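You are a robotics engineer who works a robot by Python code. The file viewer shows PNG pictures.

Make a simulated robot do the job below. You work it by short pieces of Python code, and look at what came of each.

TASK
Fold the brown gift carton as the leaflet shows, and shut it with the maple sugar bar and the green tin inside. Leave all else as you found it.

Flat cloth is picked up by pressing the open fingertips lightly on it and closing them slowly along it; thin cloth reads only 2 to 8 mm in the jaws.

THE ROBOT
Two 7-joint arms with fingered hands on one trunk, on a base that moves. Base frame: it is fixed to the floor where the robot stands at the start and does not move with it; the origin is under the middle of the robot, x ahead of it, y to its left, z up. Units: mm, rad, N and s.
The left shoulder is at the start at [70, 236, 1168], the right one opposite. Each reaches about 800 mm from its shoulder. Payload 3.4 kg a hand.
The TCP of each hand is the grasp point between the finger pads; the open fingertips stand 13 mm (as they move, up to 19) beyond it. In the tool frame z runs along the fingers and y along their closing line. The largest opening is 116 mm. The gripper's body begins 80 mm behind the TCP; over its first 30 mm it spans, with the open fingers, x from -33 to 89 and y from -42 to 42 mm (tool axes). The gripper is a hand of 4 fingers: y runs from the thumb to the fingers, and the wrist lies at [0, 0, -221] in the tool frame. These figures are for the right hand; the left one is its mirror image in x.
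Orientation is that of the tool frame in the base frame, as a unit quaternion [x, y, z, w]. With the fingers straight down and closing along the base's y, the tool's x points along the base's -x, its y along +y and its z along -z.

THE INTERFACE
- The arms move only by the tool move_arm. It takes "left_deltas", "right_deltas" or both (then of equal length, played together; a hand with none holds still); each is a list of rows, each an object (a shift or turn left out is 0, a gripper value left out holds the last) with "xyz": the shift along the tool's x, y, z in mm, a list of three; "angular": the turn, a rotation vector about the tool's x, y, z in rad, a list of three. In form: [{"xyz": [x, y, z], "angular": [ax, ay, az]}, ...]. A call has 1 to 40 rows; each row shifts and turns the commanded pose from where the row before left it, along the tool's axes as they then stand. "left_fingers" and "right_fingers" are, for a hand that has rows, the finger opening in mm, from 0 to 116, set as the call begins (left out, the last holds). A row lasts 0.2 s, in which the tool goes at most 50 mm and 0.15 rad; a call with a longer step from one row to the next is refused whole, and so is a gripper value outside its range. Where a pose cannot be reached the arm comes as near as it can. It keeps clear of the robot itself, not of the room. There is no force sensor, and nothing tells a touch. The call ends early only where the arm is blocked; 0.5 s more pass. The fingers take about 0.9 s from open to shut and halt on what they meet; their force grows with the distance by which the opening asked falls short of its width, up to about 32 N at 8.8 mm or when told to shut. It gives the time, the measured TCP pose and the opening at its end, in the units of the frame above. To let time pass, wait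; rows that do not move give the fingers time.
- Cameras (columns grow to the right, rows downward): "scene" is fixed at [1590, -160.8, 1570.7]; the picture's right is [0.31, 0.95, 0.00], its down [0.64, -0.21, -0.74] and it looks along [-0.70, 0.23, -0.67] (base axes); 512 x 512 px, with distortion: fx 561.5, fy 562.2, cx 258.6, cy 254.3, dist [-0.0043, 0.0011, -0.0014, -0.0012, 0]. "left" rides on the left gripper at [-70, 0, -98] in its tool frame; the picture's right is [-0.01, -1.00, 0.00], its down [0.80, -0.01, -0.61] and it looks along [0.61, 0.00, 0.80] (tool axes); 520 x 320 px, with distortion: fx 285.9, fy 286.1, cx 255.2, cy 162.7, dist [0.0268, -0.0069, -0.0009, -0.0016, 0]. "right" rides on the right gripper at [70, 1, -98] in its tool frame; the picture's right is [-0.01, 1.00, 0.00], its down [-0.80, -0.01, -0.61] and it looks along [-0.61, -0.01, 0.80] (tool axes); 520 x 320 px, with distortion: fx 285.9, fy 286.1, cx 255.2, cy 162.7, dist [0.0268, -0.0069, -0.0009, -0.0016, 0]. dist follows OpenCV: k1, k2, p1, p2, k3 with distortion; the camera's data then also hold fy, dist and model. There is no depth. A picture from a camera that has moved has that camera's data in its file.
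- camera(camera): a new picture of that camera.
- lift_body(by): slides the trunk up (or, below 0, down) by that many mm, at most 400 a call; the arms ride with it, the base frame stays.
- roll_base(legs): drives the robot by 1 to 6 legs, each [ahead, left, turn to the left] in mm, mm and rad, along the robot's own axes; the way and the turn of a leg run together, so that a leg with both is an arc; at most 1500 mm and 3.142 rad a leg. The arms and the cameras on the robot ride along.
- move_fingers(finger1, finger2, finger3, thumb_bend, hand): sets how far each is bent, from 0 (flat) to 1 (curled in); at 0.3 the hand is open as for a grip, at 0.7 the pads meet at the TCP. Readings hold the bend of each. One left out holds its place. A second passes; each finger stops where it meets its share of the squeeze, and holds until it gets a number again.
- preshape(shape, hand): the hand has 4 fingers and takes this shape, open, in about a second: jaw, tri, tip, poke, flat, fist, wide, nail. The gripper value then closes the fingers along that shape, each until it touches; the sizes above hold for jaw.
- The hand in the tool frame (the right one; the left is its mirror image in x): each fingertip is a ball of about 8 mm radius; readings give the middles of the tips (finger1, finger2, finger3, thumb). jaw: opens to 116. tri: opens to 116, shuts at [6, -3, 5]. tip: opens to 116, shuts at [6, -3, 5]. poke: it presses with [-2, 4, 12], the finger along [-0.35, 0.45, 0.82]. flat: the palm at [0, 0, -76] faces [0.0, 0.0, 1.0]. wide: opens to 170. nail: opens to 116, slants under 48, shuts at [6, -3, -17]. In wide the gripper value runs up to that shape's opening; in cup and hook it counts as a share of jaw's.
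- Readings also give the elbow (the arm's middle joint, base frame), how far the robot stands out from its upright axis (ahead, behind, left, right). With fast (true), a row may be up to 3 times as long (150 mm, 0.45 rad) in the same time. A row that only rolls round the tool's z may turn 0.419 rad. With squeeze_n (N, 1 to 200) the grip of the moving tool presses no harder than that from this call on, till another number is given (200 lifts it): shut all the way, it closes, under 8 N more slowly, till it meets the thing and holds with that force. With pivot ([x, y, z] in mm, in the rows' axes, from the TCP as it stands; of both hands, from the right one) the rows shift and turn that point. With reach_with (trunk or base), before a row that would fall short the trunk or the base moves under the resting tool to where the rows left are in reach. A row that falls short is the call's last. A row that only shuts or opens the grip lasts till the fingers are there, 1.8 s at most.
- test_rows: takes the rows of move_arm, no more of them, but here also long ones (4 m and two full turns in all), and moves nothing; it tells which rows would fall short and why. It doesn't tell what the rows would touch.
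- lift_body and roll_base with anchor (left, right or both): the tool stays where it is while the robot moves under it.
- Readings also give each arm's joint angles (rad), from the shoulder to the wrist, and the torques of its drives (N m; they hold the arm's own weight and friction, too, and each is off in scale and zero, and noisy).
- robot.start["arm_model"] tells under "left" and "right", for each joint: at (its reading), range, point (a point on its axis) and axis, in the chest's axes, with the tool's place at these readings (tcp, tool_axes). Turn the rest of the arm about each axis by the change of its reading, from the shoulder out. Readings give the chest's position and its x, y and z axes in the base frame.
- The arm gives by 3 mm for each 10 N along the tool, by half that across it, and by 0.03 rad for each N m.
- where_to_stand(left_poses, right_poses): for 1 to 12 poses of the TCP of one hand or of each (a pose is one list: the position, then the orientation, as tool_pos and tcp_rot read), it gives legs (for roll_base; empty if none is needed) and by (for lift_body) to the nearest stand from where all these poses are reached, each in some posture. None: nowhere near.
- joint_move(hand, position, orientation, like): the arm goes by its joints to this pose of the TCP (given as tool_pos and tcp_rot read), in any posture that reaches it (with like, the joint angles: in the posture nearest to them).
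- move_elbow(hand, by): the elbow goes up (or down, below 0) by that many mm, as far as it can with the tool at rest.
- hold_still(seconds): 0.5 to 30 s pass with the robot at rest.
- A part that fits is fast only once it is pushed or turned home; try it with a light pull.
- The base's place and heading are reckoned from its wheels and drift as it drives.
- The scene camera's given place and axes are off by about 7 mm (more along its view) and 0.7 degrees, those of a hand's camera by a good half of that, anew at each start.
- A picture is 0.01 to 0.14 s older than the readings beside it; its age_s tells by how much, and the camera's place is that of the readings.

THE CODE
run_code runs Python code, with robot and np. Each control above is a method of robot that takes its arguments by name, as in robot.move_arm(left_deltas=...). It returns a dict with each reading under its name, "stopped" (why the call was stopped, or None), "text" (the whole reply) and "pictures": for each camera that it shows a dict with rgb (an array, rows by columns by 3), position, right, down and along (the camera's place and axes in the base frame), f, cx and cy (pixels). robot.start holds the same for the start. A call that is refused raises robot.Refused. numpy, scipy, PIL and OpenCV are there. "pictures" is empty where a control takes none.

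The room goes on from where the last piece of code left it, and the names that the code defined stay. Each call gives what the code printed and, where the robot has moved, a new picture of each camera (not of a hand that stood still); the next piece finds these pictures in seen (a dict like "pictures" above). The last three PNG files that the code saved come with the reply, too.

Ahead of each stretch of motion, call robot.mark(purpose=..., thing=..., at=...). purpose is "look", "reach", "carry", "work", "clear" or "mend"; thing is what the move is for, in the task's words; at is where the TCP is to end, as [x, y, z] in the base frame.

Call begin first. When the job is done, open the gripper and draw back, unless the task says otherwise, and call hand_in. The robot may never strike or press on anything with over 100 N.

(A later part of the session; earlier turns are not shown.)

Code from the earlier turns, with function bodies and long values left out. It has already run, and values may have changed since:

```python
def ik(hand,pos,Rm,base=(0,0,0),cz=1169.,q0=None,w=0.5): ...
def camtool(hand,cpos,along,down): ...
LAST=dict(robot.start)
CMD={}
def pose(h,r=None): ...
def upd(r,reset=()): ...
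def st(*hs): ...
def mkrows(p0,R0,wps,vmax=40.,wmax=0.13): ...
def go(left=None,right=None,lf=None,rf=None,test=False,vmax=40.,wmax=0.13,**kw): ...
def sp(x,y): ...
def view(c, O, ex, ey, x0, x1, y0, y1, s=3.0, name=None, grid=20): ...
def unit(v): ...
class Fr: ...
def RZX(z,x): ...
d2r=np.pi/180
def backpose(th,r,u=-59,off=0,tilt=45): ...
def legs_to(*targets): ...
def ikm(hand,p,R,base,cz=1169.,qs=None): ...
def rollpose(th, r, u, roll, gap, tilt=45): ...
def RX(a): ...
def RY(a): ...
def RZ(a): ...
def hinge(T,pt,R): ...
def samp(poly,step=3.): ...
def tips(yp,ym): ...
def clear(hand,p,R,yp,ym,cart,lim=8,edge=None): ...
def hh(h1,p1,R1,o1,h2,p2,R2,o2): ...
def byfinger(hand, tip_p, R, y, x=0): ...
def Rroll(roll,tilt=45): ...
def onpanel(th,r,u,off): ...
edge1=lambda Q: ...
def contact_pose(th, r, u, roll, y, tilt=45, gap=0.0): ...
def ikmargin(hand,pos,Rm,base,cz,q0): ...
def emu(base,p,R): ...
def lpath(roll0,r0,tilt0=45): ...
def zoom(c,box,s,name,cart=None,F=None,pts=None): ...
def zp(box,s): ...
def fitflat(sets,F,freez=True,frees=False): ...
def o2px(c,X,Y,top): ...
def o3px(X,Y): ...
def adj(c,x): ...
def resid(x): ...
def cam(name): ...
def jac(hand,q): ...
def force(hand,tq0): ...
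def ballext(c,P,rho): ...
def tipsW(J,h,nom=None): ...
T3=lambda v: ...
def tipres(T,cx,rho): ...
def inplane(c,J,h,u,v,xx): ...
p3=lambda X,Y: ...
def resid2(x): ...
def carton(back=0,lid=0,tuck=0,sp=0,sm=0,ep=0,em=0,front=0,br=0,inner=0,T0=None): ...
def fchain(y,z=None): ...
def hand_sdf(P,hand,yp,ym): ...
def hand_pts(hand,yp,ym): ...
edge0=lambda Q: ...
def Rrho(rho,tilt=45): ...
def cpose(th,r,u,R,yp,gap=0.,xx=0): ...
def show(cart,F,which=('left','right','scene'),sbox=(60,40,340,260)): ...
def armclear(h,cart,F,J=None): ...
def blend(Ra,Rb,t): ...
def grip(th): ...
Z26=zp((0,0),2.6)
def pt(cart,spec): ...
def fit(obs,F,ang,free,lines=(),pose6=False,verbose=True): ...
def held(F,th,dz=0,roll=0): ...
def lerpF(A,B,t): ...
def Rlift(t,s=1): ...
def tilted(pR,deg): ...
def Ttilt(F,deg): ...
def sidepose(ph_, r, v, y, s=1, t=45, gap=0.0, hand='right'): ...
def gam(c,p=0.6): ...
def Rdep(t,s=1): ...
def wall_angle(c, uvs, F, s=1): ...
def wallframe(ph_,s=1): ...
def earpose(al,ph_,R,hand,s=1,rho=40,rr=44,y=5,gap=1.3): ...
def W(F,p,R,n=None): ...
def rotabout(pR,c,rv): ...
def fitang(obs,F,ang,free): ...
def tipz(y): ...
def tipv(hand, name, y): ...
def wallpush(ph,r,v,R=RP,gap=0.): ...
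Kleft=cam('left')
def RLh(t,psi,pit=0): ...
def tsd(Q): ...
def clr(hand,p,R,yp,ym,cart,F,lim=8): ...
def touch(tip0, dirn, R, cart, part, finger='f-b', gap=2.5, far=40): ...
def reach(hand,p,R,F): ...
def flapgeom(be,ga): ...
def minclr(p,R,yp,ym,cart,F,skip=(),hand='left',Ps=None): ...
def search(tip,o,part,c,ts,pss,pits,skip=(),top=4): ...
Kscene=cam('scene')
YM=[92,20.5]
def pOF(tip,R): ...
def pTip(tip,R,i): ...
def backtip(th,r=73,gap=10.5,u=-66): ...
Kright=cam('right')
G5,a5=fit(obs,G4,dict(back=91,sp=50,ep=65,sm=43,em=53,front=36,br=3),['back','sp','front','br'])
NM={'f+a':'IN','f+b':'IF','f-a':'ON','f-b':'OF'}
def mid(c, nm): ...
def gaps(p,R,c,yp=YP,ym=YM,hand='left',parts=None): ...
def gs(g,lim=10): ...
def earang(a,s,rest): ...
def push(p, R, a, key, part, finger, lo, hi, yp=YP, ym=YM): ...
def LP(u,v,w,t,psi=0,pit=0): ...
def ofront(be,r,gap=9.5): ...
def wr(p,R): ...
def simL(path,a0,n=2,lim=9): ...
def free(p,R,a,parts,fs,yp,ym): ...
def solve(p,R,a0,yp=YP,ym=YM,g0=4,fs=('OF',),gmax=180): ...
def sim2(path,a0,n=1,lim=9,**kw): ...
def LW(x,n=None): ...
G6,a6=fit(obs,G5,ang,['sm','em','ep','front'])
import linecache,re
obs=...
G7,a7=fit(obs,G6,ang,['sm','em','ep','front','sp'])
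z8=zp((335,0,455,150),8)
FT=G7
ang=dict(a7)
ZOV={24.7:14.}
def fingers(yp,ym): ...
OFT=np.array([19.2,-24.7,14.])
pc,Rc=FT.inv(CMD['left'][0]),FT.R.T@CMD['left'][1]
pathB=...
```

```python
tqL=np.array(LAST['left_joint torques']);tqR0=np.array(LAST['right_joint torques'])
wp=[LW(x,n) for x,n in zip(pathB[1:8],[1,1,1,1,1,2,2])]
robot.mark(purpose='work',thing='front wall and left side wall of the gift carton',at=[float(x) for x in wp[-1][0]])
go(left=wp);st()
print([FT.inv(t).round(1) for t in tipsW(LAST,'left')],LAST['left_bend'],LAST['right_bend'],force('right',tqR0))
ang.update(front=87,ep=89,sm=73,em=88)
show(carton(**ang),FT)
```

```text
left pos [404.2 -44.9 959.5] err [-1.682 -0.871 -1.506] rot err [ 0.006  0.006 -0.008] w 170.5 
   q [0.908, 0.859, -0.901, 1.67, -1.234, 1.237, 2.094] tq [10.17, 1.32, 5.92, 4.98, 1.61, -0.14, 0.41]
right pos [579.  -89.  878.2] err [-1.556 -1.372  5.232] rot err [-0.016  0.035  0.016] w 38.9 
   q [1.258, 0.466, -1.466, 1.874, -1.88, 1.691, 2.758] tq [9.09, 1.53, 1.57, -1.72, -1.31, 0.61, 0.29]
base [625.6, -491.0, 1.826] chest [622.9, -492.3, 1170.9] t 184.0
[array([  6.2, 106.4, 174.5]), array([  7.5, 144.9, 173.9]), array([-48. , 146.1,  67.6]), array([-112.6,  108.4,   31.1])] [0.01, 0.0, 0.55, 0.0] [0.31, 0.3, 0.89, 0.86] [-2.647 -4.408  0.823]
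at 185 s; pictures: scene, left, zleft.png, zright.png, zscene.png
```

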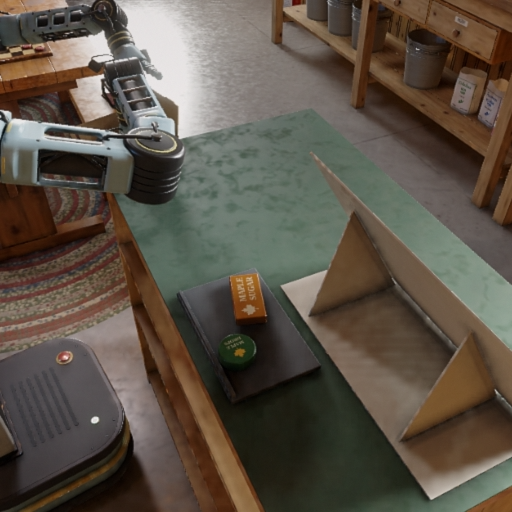

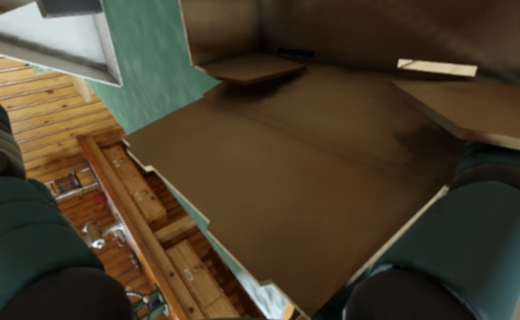

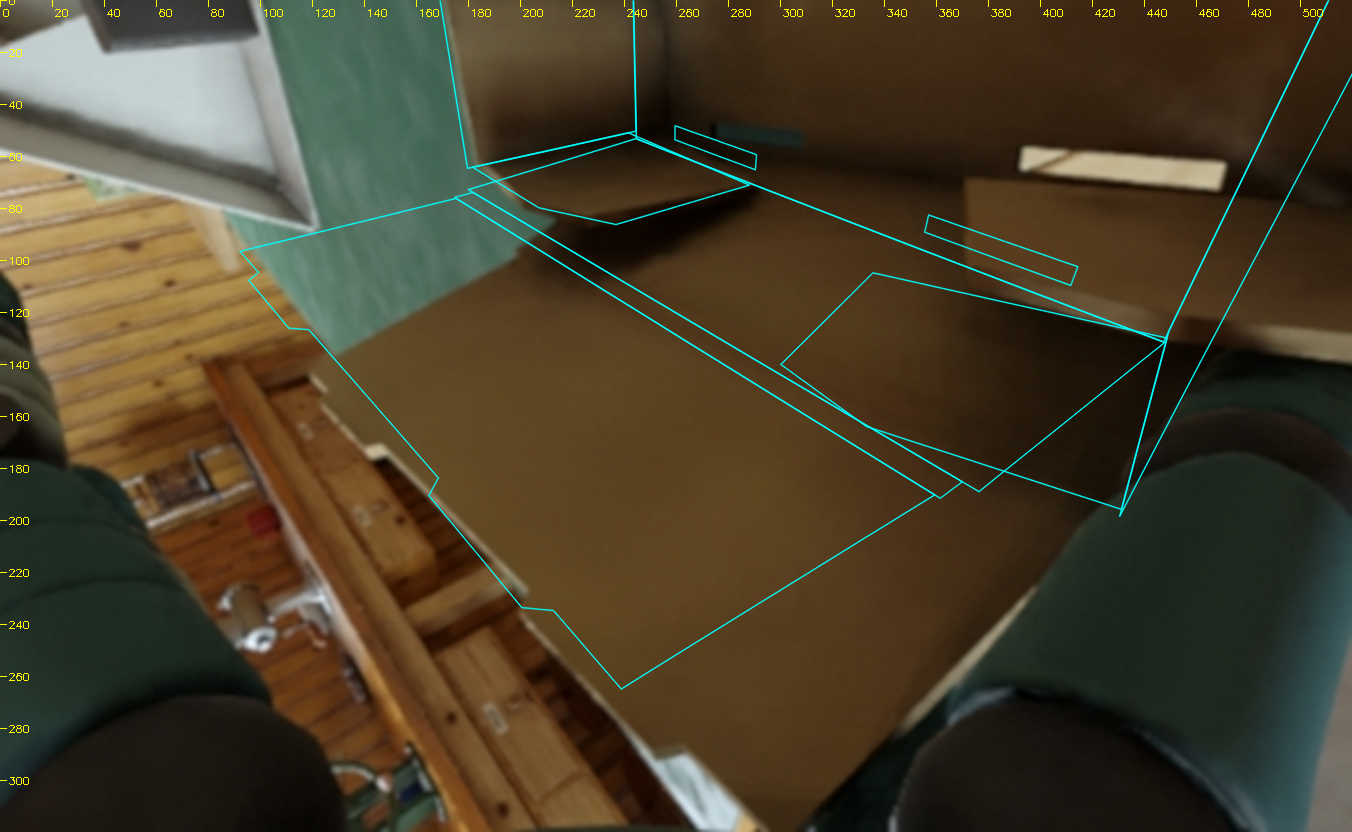

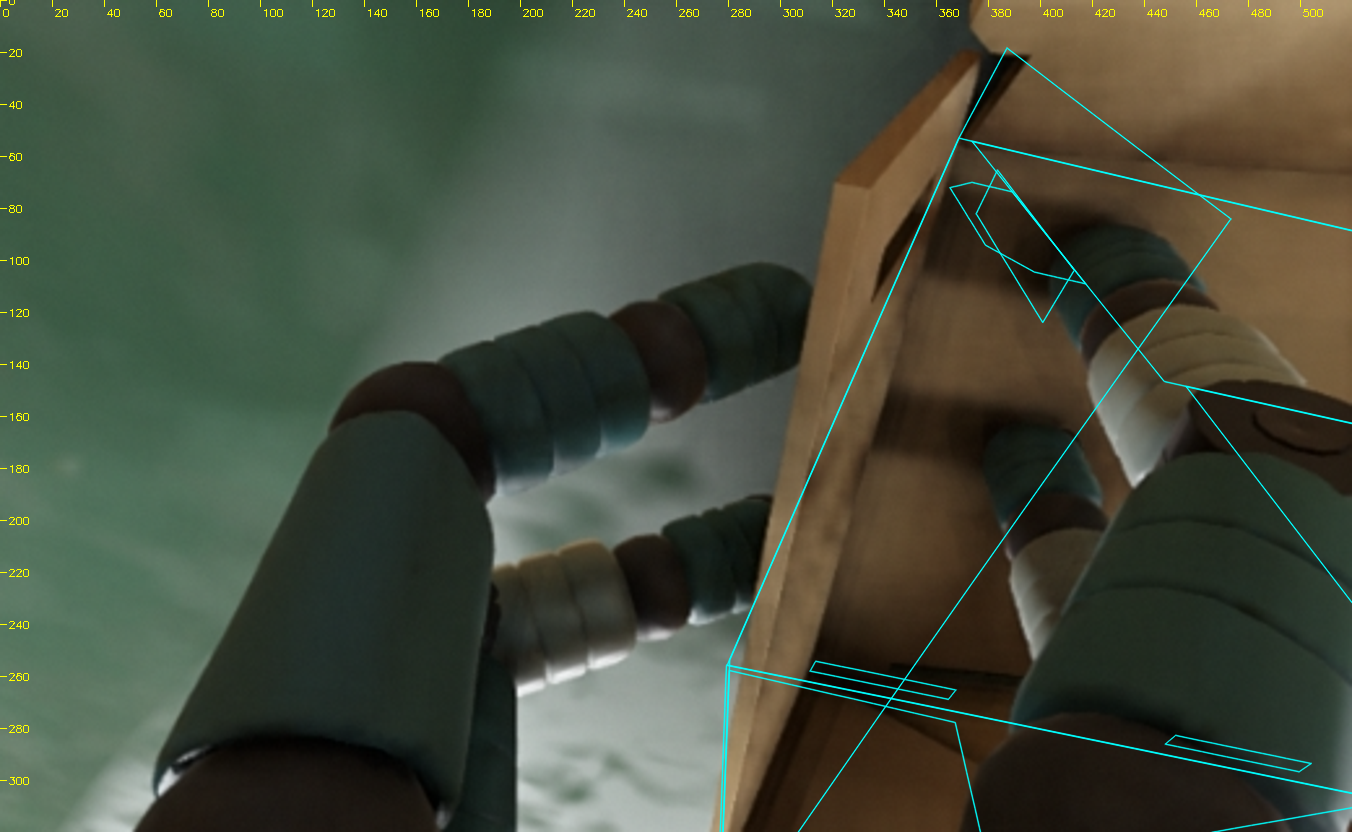

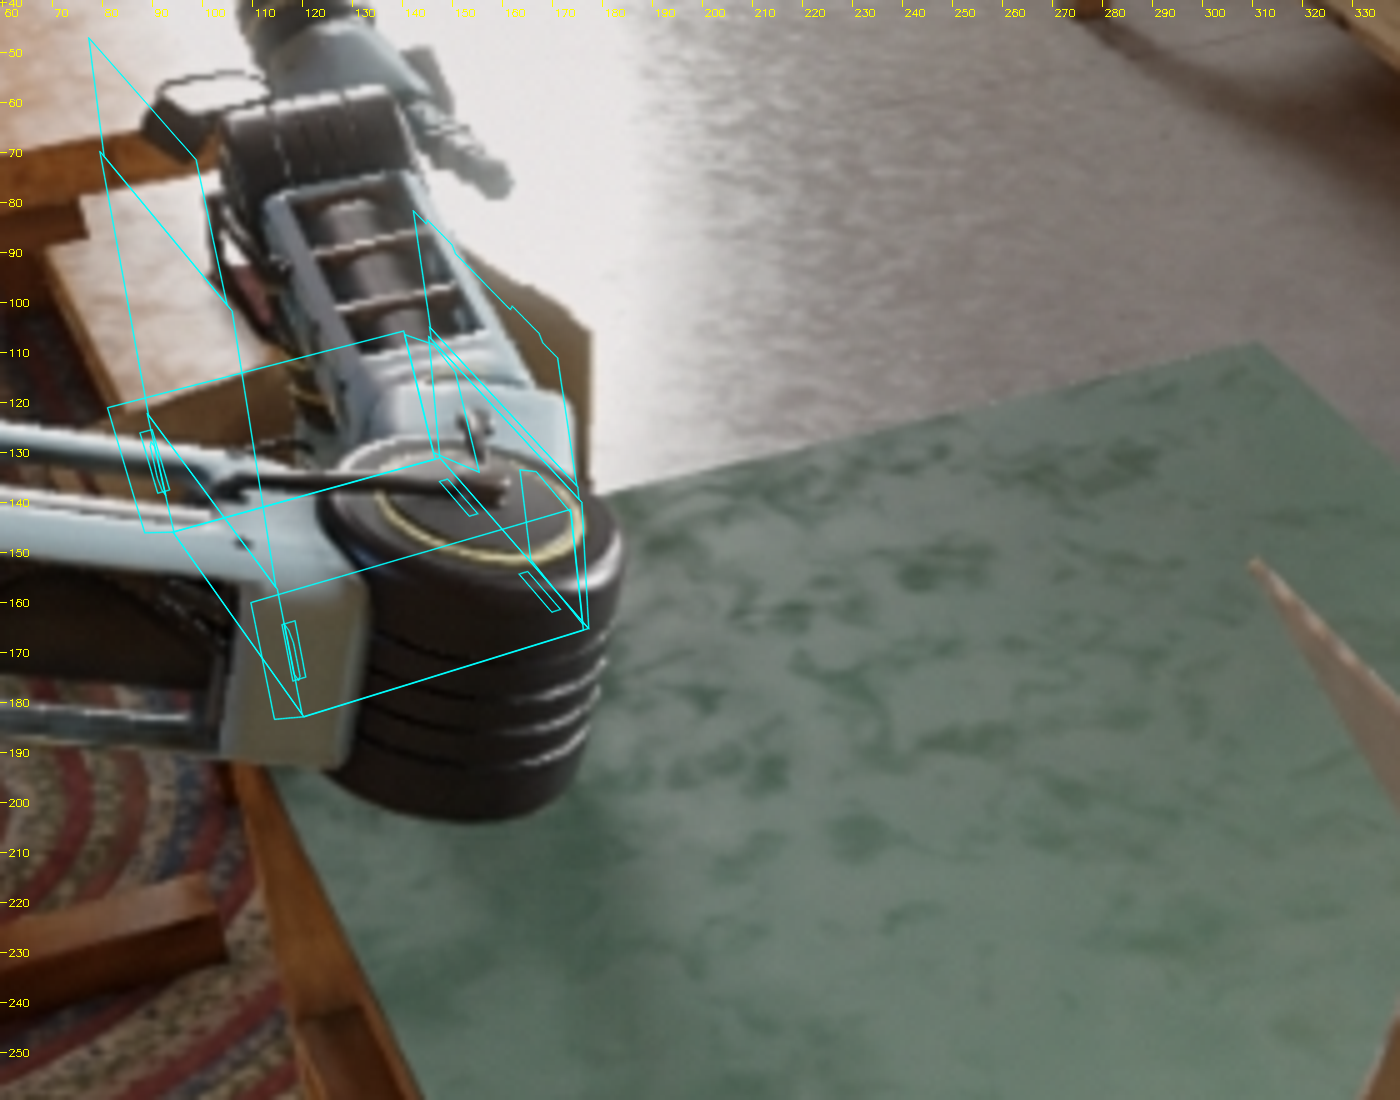

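```python
obs=[(Kleft,('fslot-1',0),Z26(1022,147)),(Kleft,('fslot-1',1),Z26(1226,161)),(Kleft,('fslot-1',2),Z26(1222,190)),(Kleft,('fslot-1',3),Z26(1019,169)),
(Kleft,('fslot1',0),Z26(803,131)),(Kleft,('fslot1',1),Z26(713,122)),(Kleft,('earm',4),Z26(964,179)),(Kleft,('earm',3),Z26(968,275)),(Kleft,('earm',2),Z26(1170,318)),
(Kleft,('earp',4),Z26(760,187)),(Kleft,('earp',3),Z26(628,222)),(Kleft,('inner',2),Z26(310,372)),(Kleft,('sidep',3),Z26(480,170)),
(Kright,('sidep',2),Z26(872,186)),(Kright,('sidep',1),Z26(980,62))]
ang.update(back=40,sp=65,sm=40,em=85,ep=80,front=75)
G8,a8=fit(obs,Fr([490,-170,864],24*d2r) if False else FT,ang,['sm','em','ep','front','sp'])
zoom(Kleft,(0,0,520,320),2.6,'a.png',carton(**a8),G8);zoom(Kright,(0,0,520,320),2.6,'b.png',carton(**a8),G8);zoom(Kscene,(0,40,260,260),5,'c.png',carton(**a8),G8)
print([G8.inv(t).round(1) for t in tipsW(LAST,'left')]);print([G8.inv(t).round(1) for t in tipsW(LAST,'right')])
```

```text
O [ 479.873 -170.834  864.   ] deg 22.36 {'back': 40.0, 'lid': 2.0, 'tuck': 0.0, 'sp': 70.3, 'sm': 58.5, 'ep': 86.6, 'em': 97.3, 'front': 75.5, 'br': 2.0, 'inner': 2.0}  res [ -0.1  -0.    0.3  -0.1  -0.9  -1.4  -0.   -0.2   2.2   0.3   1.    1.1   1.7   0.4  -1.2  -2.1   0.5   3.8  -7.2   0.5 -24.8  -0.1   1.9  -1.1
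   0.1   1.7   1.3   0.8  -4.1  -4.9]
[array([ 23.3, 117.4, 174.5]), array([ 30.9, 155.2, 173.9]), array([-23.6, 165.5,  67.6]), array([-93.5, 139. ,  31.1])]
[array([59. , 15.2,  6.4]), array([54.5, 52.9,  7.3]), array([102.5,  56. ,  34.4]), array([112.3,  18.1,  20.7])]
at 185 s; pictures: a.png, b.png, c.png
```

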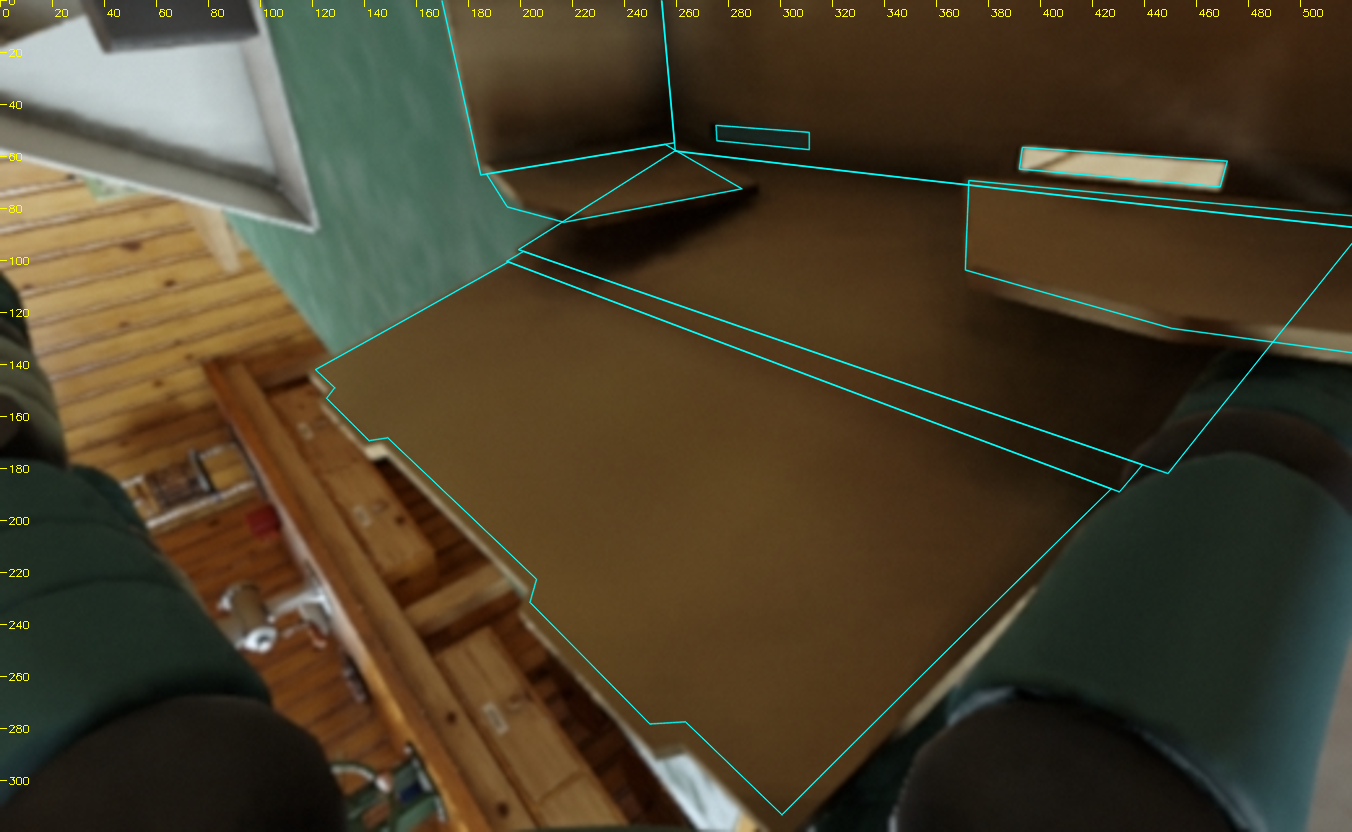

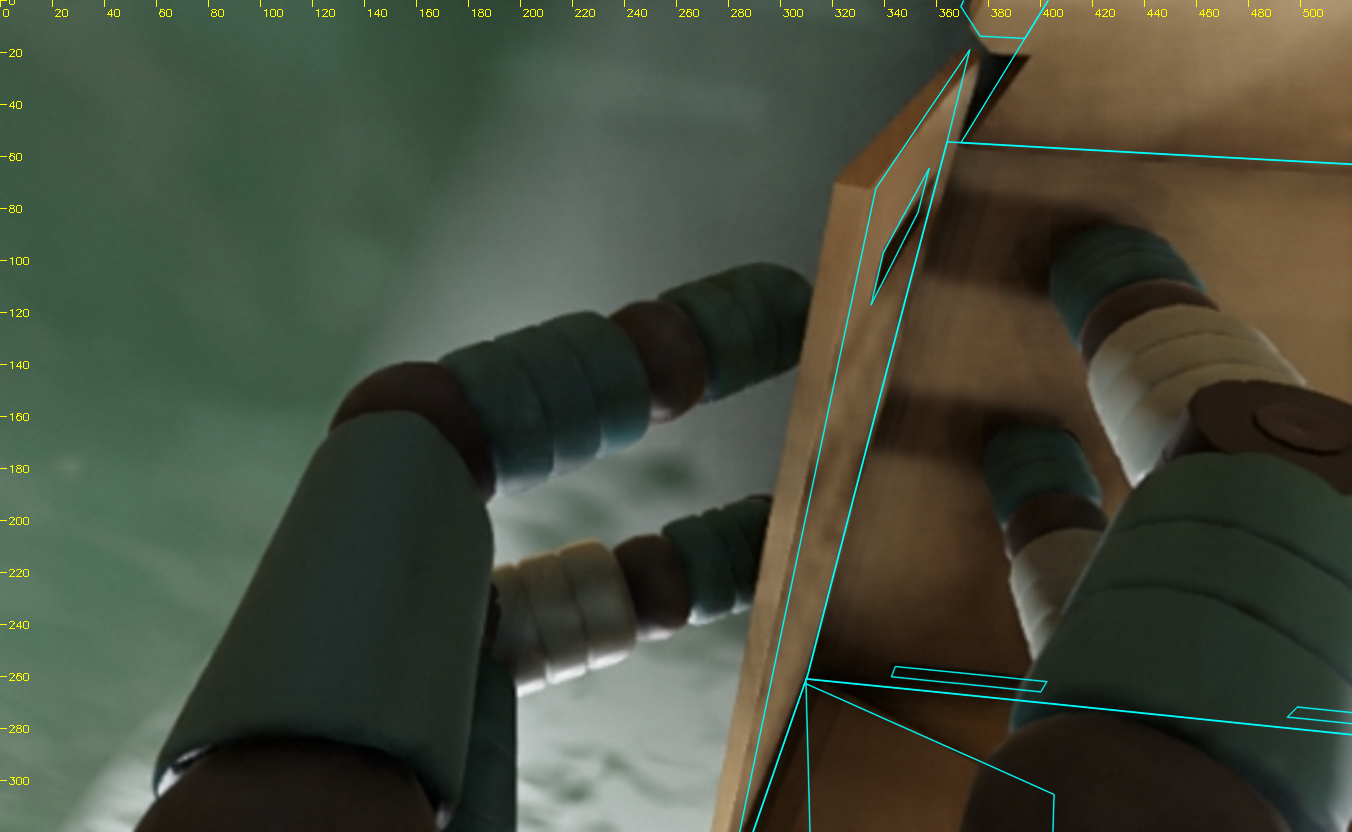

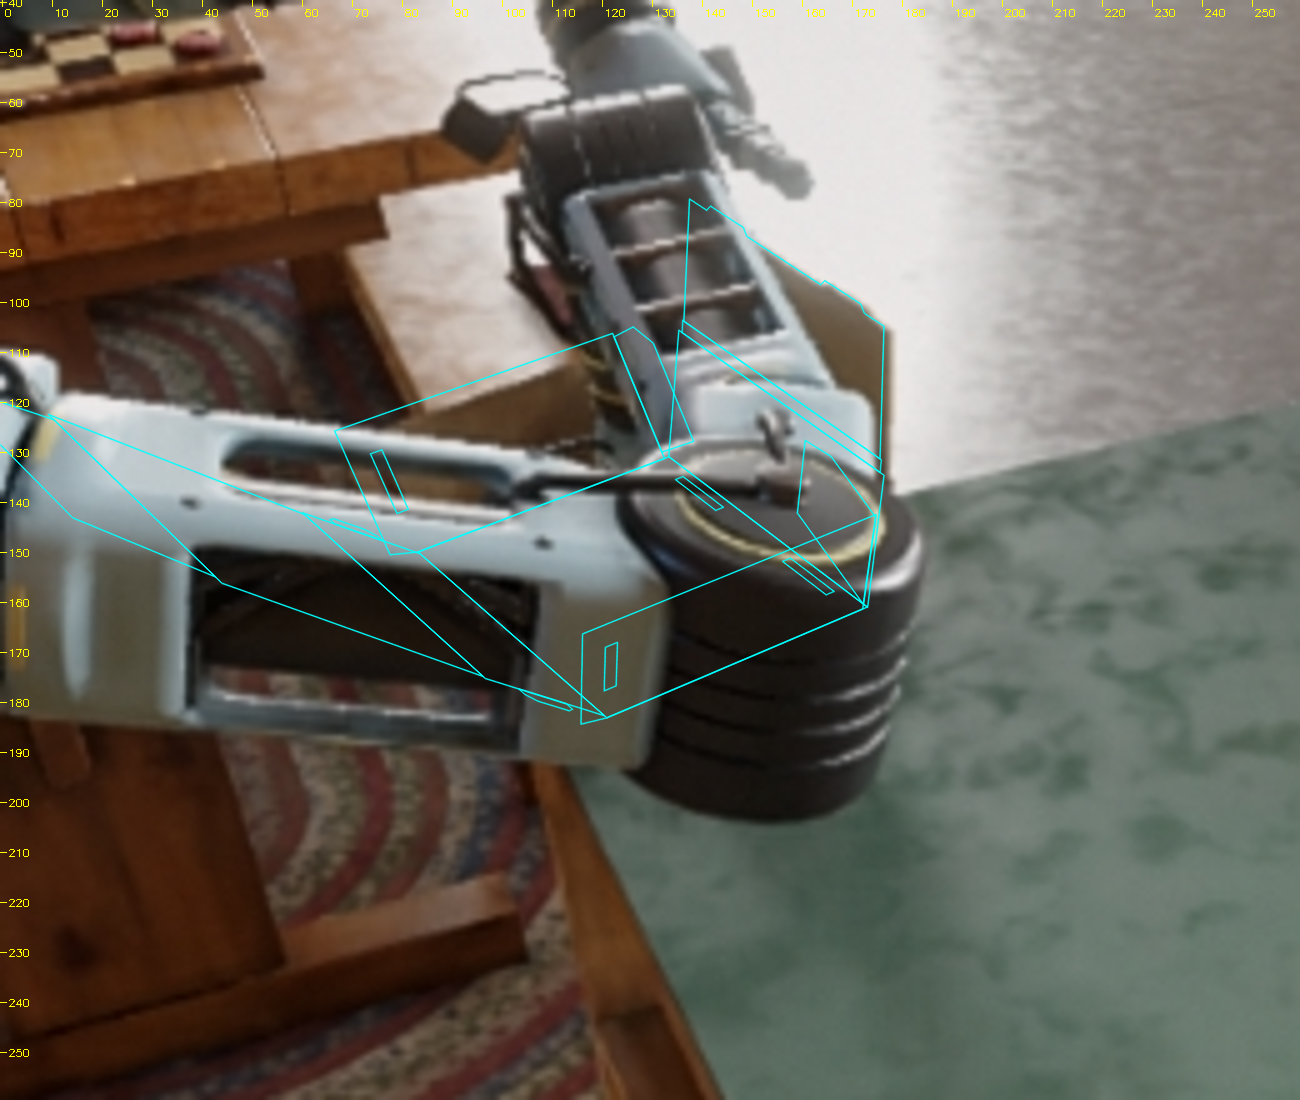

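```python
FT=G8;ang=dict(a8)
ZOV.update({-14.:-16.,-17.:-19.5})
pRc,RRc=FT.inv(pose('right')[0]),FT.R.T@pose('right')[1];pRk,RRk=FT.inv(CMD['right'][0]),FT.R.T@CMD['right'][1]
print(pRc,RRc,pRk,RRk,sep='\n')
def Rhold(yaw,lean,pit=0): return RZ(yaw)@RY(-lean)@RX(pit)@np.array([[0,-1,0],[-1,0,0],[0,0,-1.]])
print(Rhold(6,-5))
for yaw,lean,u,v in[(6,5,46,31),(6,8,46,31),(10,5,45,31),(10,7,45,31),(3,7,47,31.5)]:
    R=Rhold(yaw,-lean);p=np.array([u,v,5])-R@np.array([0,64,4.]);print('yaw',yaw,'lean',lean,'TCP',p.round(1),'z',R[:,2].round(2))
    print('   ',{NM[k]:(p+R@x[2]).round().tolist() for k,x in fingers([64,64],[-14,-14]).items()})
    m={}
    for g in range(50,131,10):
        for k,x in gaps(p,R,carton(**{**ang,'front':90,'br':g/2,'inner':g/2}),[64,64],[-14,-14],'right',parts=['inner']).items(): m[k]=min(m.get(k,99),x)
    for b in(50,60,70,80,85,90,93):
        for k,x in gaps(p,R,carton(**{**ang,'back':b}),[64,64],[-14,-14],'right',parts=['back','lid','tuck']).items(): m[k]=min(m.get(k,99),x)
    print('   ',gs(m,14))
```

```text
[122.805  37.975  14.2  ]
[[ 0.062 -0.995  0.08 ]
 [-0.998 -0.062  0.005]
 [-0.    -0.08  -0.997]]
[124.765  38.652   8.968]
[[ 0.046 -0.992  0.118]
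 [-0.999 -0.046  0.005]
 [-0.    -0.118 -0.993]]
[[ 0.105 -0.991 -0.087]
 [-0.995 -0.104 -0.009]
 [ 0.     0.087 -0.996]]
yaw 6 lean 5 TCP [109.8  37.7   3.4] z [-0.09 -0.01 -1.  ]
    {'IN': [48.0, 12.0, 4.0], 'IF': [44.0, 50.0, 4.0], 'ON': [99.0, 17.0, 21.0], 'OF': [95.0, 55.0, 21.0]}
    IF/inner 4 body/inner 3 IN/back -0 IN/lid -0 body/lid -5 cam/lid 12 wrist/lid 10
yaw 6 lean 8 TCP [109.6  37.7   0.1] z [-0.14 -0.01 -0.99]
    {'IN': [48.0, 12.0, 4.0], 'IF': [44.0, 50.0, 4.0], 'ON': [100.0, 18.0, 18.0], 'OF': [96.0, 55.0, 18.0]}
    IF/inner 4 body/inner 3 IN/back -0 IN/lid 0 body/lid -1
yaw 10 lean 5 TCP [108.1  42.1   3.4] z [-0.09 -0.02 -1.  ]
    {'IN': [48.0, 12.0, 4.0], 'IF': [42.0, 50.0, 4.0], 'ON': [99.0, 21.0, 21.0], 'OF': [92.0, 59.0, 21.0]}
    IF/inner 2 body/inner 2 IN/back 1 IN/lid 1 body/lid -3 cam/lid 13 wrist/lid 12
yaw 10 lean 7 TCP [108.   42.1   1.2] z [-0.12 -0.02 -0.99]
    {'IN': [48.0, 12.0, 4.0], 'IF': [42.0, 50.0, 4.0], 'ON': [100.0, 21.0, 19.0], 'OF': [93.0, 59.0, 19.0]}
    IF/inner 2 body/inner 0 IN/back 1 IN/lid 2 body/lid -1
yaw 3 lean 7 TCP [110.9  34.9   1.2] z [-0.12 -0.01 -0.99]
    {'IN': [48.0, 13.0, 4.0], 'IF': [46.0, 50.0, 4.0], 'ON': [100.0, 15.0, 19.0], 'OF': [98.0, 53.0, 19.0]}
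    IF/inner 4 body/inner 4 IN/back -1 ON/back 14 IN/lid -1 body/lid -3 wrist/lid 13
at 185 s; pictures: none, as the robot has not moved
```

```python
def evalR(p,R,yi=64,yo=(-14,-14)):
    print('   TCP',p.round(1),{NM[k]:(p+R@x[2]).round().tolist() for k,x in fingers([yi,yi],yo).items()})
    m={}
    for g in range(50,131,10):
        for k,x in gaps(p,R,carton(**{**ang,'front':90,'br':g/2,'inner':g/2}),[yi,yi],yo,'right',parts=['inner']).items(): m[k]=min(m.get(k,99),x)
    for b in(50,60,70,80,85,90,93):
        for k,x in gaps(p,R,carton(**{**ang,'back':b}),[yi,yi],yo,'right',parts=['back','lid','tuck']).items(): m[k]=min(m.get(k,99),x)
    print('   ',gs(m,14))
print('old');evalR(np.array([115.7,47,14.3]),Rhold(14.5,4.6))
for yaw,lean,u,v,yi in[(14,4.5,47,31.5,64),(10,3,47,32,64),(14,2,47,31.5,64),(18,3,45,31.5,64),(14,3,55,31.5,54),(10,3,57,32,54)]:
    R=Rhold(yaw,lean);p=np.array([u,v,5])-R@np.array([0,yi,tipz(yi)]);print('yaw',yaw,'lean',lean,u,v,yi);evalR(p,R,yi)
for dy in(-10,5,10):
    R=RZ(dy)@CMD['right'][1];print(dy,robot.test_rows(right_deltas=mkrows(*CMD['right'],[(CMD['right'][0],R)])[0])['text'][:90])
print(LAST["right joints allow a turn about the tool's z of"])
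```

```text
old
   TCP [115.7  47.   14.3] {'IN': [59.0, 13.0, 5.0], 'IF': [50.0, 50.0, 5.0], 'ON': [106.0, 25.0, 29.0], 'OF': [96.0, 62.0, 29.0]}
    IF/inner 2 body/inner 1 IN/back -0 IN/lid 1 body/lid -6 cam/lid 8 wrist/lid -3 wrist/tuck 0
yaw 14 lean 4.5 47 31.5 64
   TCP [108.6  46.8  14.6] {'IN': [52.0, 13.0, 5.0], 'IF': [42.0, 50.0, 5.0], 'ON': [98.0, 25.0, 29.0], 'OF': [89.0, 62.0, 29.0]}
    IF/inner 1 OF/inner 11 body/inner -0 IN/back 0 IN/lid 1 body/lid -5 cam/lid 1 wrist/lid -6 wrist/tuck -4
yaw 10 lean 3 47 32 64
   TCP [109.7  43.1  12.9] {'IN': [50.0, 13.0, 5.0], 'IF': [44.0, 51.0, 5.0], 'ON': [98.0, 22.0, 28.0], 'OF': [92.0, 59.0, 28.0]}
    IF/inner 1 body/inner 2 IN/back 0 IN/lid 1 body/lid -6 cam/lid 2 wrist/lid -5 wrist/tuck -2
yaw 14 lean 2 47 31.5 64
   TCP [108.9  46.9  11.8] {'IN': [52.0, 13.0, 5.0], 'IF': [42.0, 50.0, 5.0], 'ON': [99.0, 25.0, 27.0], 'OF': [90.0, 62.0, 27.0]}
    IF/inner 1 OF/inner 13 body/inner -0 IN/back 1 IN/lid 1 body/lid -4 cam/lid 6 wrist/lid -1 wrist/tuck 2
yaw 18 lean 3 45 31.5 64
   TCP [105.6  51.2  12.9] {'IN': [51.0, 13.0, 5.0], 'IF': [39.0, 50.0, 5.0], 'ON': [97.0, 29.0, 28.0], 'OF': [86.0, 65.0, 28.0]}
    IF/inner -1 OF/inner 8 body/inner -3 wrist/inner 11 IN/back 1 IN/lid 2 body/lid -4 cam/lid 3 wrist/lid -1 wrist/tuck 1
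yaw 14 lean 3 55 31.5 54
   TCP [107.   44.5  14.4] {'IN': [60.0, 13.0, 5.0], 'IF': [50.0, 50.0, 5.0], 'ON': [97.0, 22.0, 30.0], 'OF': [88.0, 59.0, 30.0]}
    IF/inner 3 OF/inner 13 body/inner 2 IN/back -1 IN/lid -1 body/lid -7 cam/lid 2 wrist/lid -6 wrist/tuck -3
yaw 10 lean 3 57 32 54
   TCP [109.8  41.3  14.4] {'IN': [60.0, 13.0, 5.0], 'IF': [54.0, 51.0, 5.0], 'ON': [98.0, 20.0, 30.0], 'OF': [92.0, 57.0, 30.0]}
    IF/inner 3 body/inner 4 IN/back -1 IN/lid -1 body/lid -8 cam/lid 2 wrist/lid -7 wrist/tuck -3
-10 every row is in reach
right fingertips at the last pose, as now bent (base frame): [[523.0
5 every row is in reach
right fingertips at the last pose, as now bent (base frame): [[534.0
10 every row is in reach
right fingertips at the last pose, as now bent (base frame): [[538.0
[0.349, -5.76]
at 185 s; pictures: scene
```

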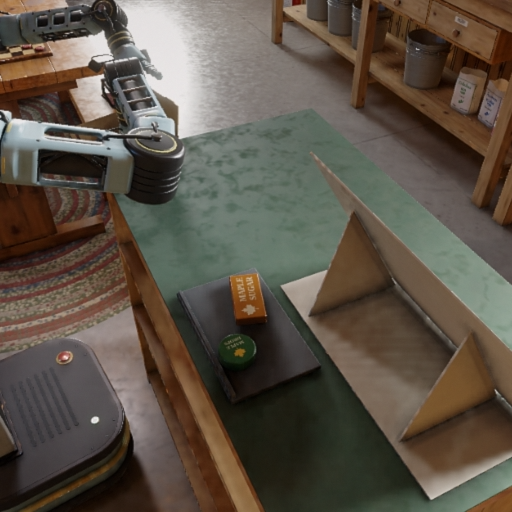

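```python
def LP(u,v,w,t,psi=0,pit=0):
    R=RLh(t,psi,pit);return np.array([u,v,w])-R@OFT,R
pc,Rc=FT.inv(CMD['left'][0]),FT.R.T@CMD['left'][1];print(pc+Rc@OFT,FT.a/d2r-G7.a/d2r)
aR={**ang,'back':38,'lid':0,'sp':50,'sm':42,'em':53,'ep':65,'front':34}
pathR=[(-21.6,165.5,69,51,-9.5),(-35,173,66,52,-8),(-62,184,58,54,-5),(-72,195,42,56,-3),(-74,198,27,57,-2),(-112,200,24,56,-2)]
for x in pathR:
    p,R=LP(*x);a=dict(aR);a['front']=push(p,R,a,'front','front',['OF'],34,92) if x[0]>-95 else 34;a['em']=earang(a,-1,53)
    print(x,a['front'],a['em'],'d%.0f'%wr(p,R),gs(gaps(p,R,carton(**a)),12))
Rb=RLh(40,0);IFT=np.array([19.3,92.3,-10.8])
def LI(tip,R): return np.array(tip,float)-R@IFT,R
BP=[LP(*pathR[-1]),LP(-175,150,20,50,-2),LI((-135,20,105),RLh(43,-3)),LI((-125,-45,45),RLh(40,-4)),LI(backtip(38,gap=20,u=-112),RLh(40,-4)),LI(backtip(38,gap=17),RLh(40,-4))]
cR=carton(**aR)
for i in range(1,len(BP)):
    for t in(.25,.5,.75,1):
        p=BP[i-1][0]+(BP[i][0]-BP[i-1][0])*t;R=blend(BP[i-1][1],BP[i][1],t);print(i,t,p.round(),'d%.0f'%wr(p,R),gs(gaps(p,R,cR),16))
BQ=[LI(backtip(th),RLh(40,-4)) for th in(55,70,82,92)]
go(left=[LW(x) for x in pathR[1:]]+[FT(*x) for x in BP[1:]+BQ],test=True);
```

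```text
[-21.625 165.125  69.   ] 9.49739278477625
(-21.6, 165.5, 69, 51, -9.5) 34 53.0 d430 ON/earm 0
(-35, 173, 66, 52, -8) 34 53.0 d434 ON/sidem 9 ON/earm -8
(-62, 184, 58, 54, -5) 34 53.0 d440 ON/sidem 11 ON/earm 6 OF/earm 10 OF/inner 12
(-72, 195, 42, 56, -3) 34 53.0 d451 OF/front 3 OF/bridge -3 OF/inner -7
(-74, 198, 27, 57, -2) 34 53.0 d457 OF/front 3 OF/bridge 1 OF/inner 2
(-112, 200, 24, 56, -2) 34 53.0 d463 
1 0.25 [-125.  168.   51.] d453 
1 0.5 [-140.  156.   50.] d442 
1 0.75 [-156.  143.   49.] d433 
1 1 [-171.  131.   48.] d423 
2 0.25 [-177.   99.   44.] d395 
2 0.5 [-183.   67.   41.] d368 
2 0.75 [-190.   36.   38.] d340 
2 1 [-196.    4.   34.] d314 
3 0.25 [-195.  -12.   20.] d304 
3 0.5 [-193.  -28.    6.] d296 
3 0.75 [-191.  -44.   -8.] d288 
3 1 [-190.  -60.  -23.] d282 
4 0.25 [-187.  -66.  -27.] d278 
4 0.5 [-183.  -72.  -31.] d275 
4 0.75 [-180.  -78.  -34.] d272 
4 1 [-177.  -85.  -38.] d269 
5 0.25 [-165.  -84.  -38.] d264 
5 0.5 [-154.  -84.  -37.] d260 IF/back 13 IF/lid 11
5 0.75 [-142.  -83.  -37.] d257 IF/back 11 IF/lid 7
5 1 [-131.  -83.  -36.] d254 IF/back 8 IF/lid 4
21 rows: every row is in reach
left fingertips at the last pose, as now bent (base frame): [[434.0, -241.0, 937.0], [423.0, -205.0, 938.0], [352.0, -229.0, 842.0], [302.0, -283.0, 819.0]]
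at 185 s; pictures: scene
```

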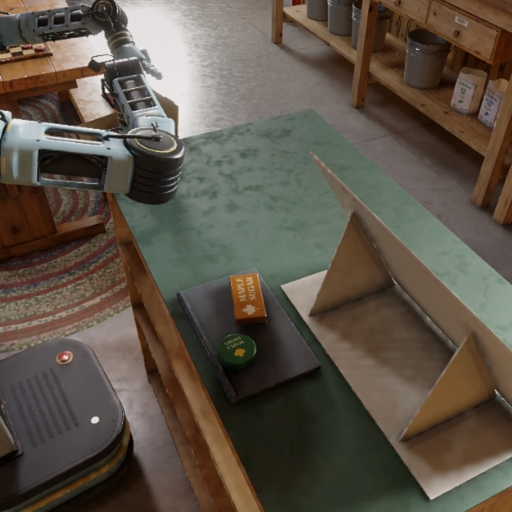

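```python
wp=[LW(x,n) for x,n in zip(pathR[1:],[1,2,1,1,1])]+[FT(*BP[1])]
robot.mark(purpose='mend',thing='front wall of the gift carton, let down again',at=[float(x) for x in wp[-1][0]])
go(left=wp)
robot.mark(purpose='mend',thing='right side wall of the gift carton',at=[float(x) for x in pose('right')[0]])
upd(robot.move_fingers(finger3=0.71,thumb_bend=0.72,hand='right'))
st();print(LAST['left_fingertips'],LAST['right_fingertips'],LAST['right_bend'])
show(carton(**aR),FT)
```

```text
left pos [ 273.6 -118.5  912.7] err [ 1.121 -3.613  0.78 ] rot err [ 0.001 -0.001 -0.004] w 169.1 
   q [0.585, 1.264, -0.759, 1.714, -0.993, 1.159, 1.782] tq [7.82, 6.4, 6.23, 2.36, 0.63, -0.15, 0.15]
right pos [579.3 -88.2 877.3] err [-1.256 -0.572  4.332] rot err [-0.009  0.024  0.009] w 57.2 
   q [1.26, 0.459, -1.471, 1.866, -1.883, 1.698, 2.765] tq [9.11, -0.26, 2.07, -0.15, -0.55, 0.09, 0.1]
base [625.6, -491.0, 1.826] chest [624.2, -492.4, 1169.5] t 188.5
[[-19.0, 92.6, -11.7], [19.5, 92.6, -10.4], [18.9, -24.2, 14.1], [-19.4, -91.9, -10.9]] [[19.0, 67.7, 1.3], [-18.8, 66.3, 1.9], [-18.9, 0.0, -4.9], [18.9, -5.9, 3.0]] [0.3, 0.31, 0.76, 0.74]
at 189 s; pictures: scene, right, left, zleft.png, zright.png, zscene.png
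```

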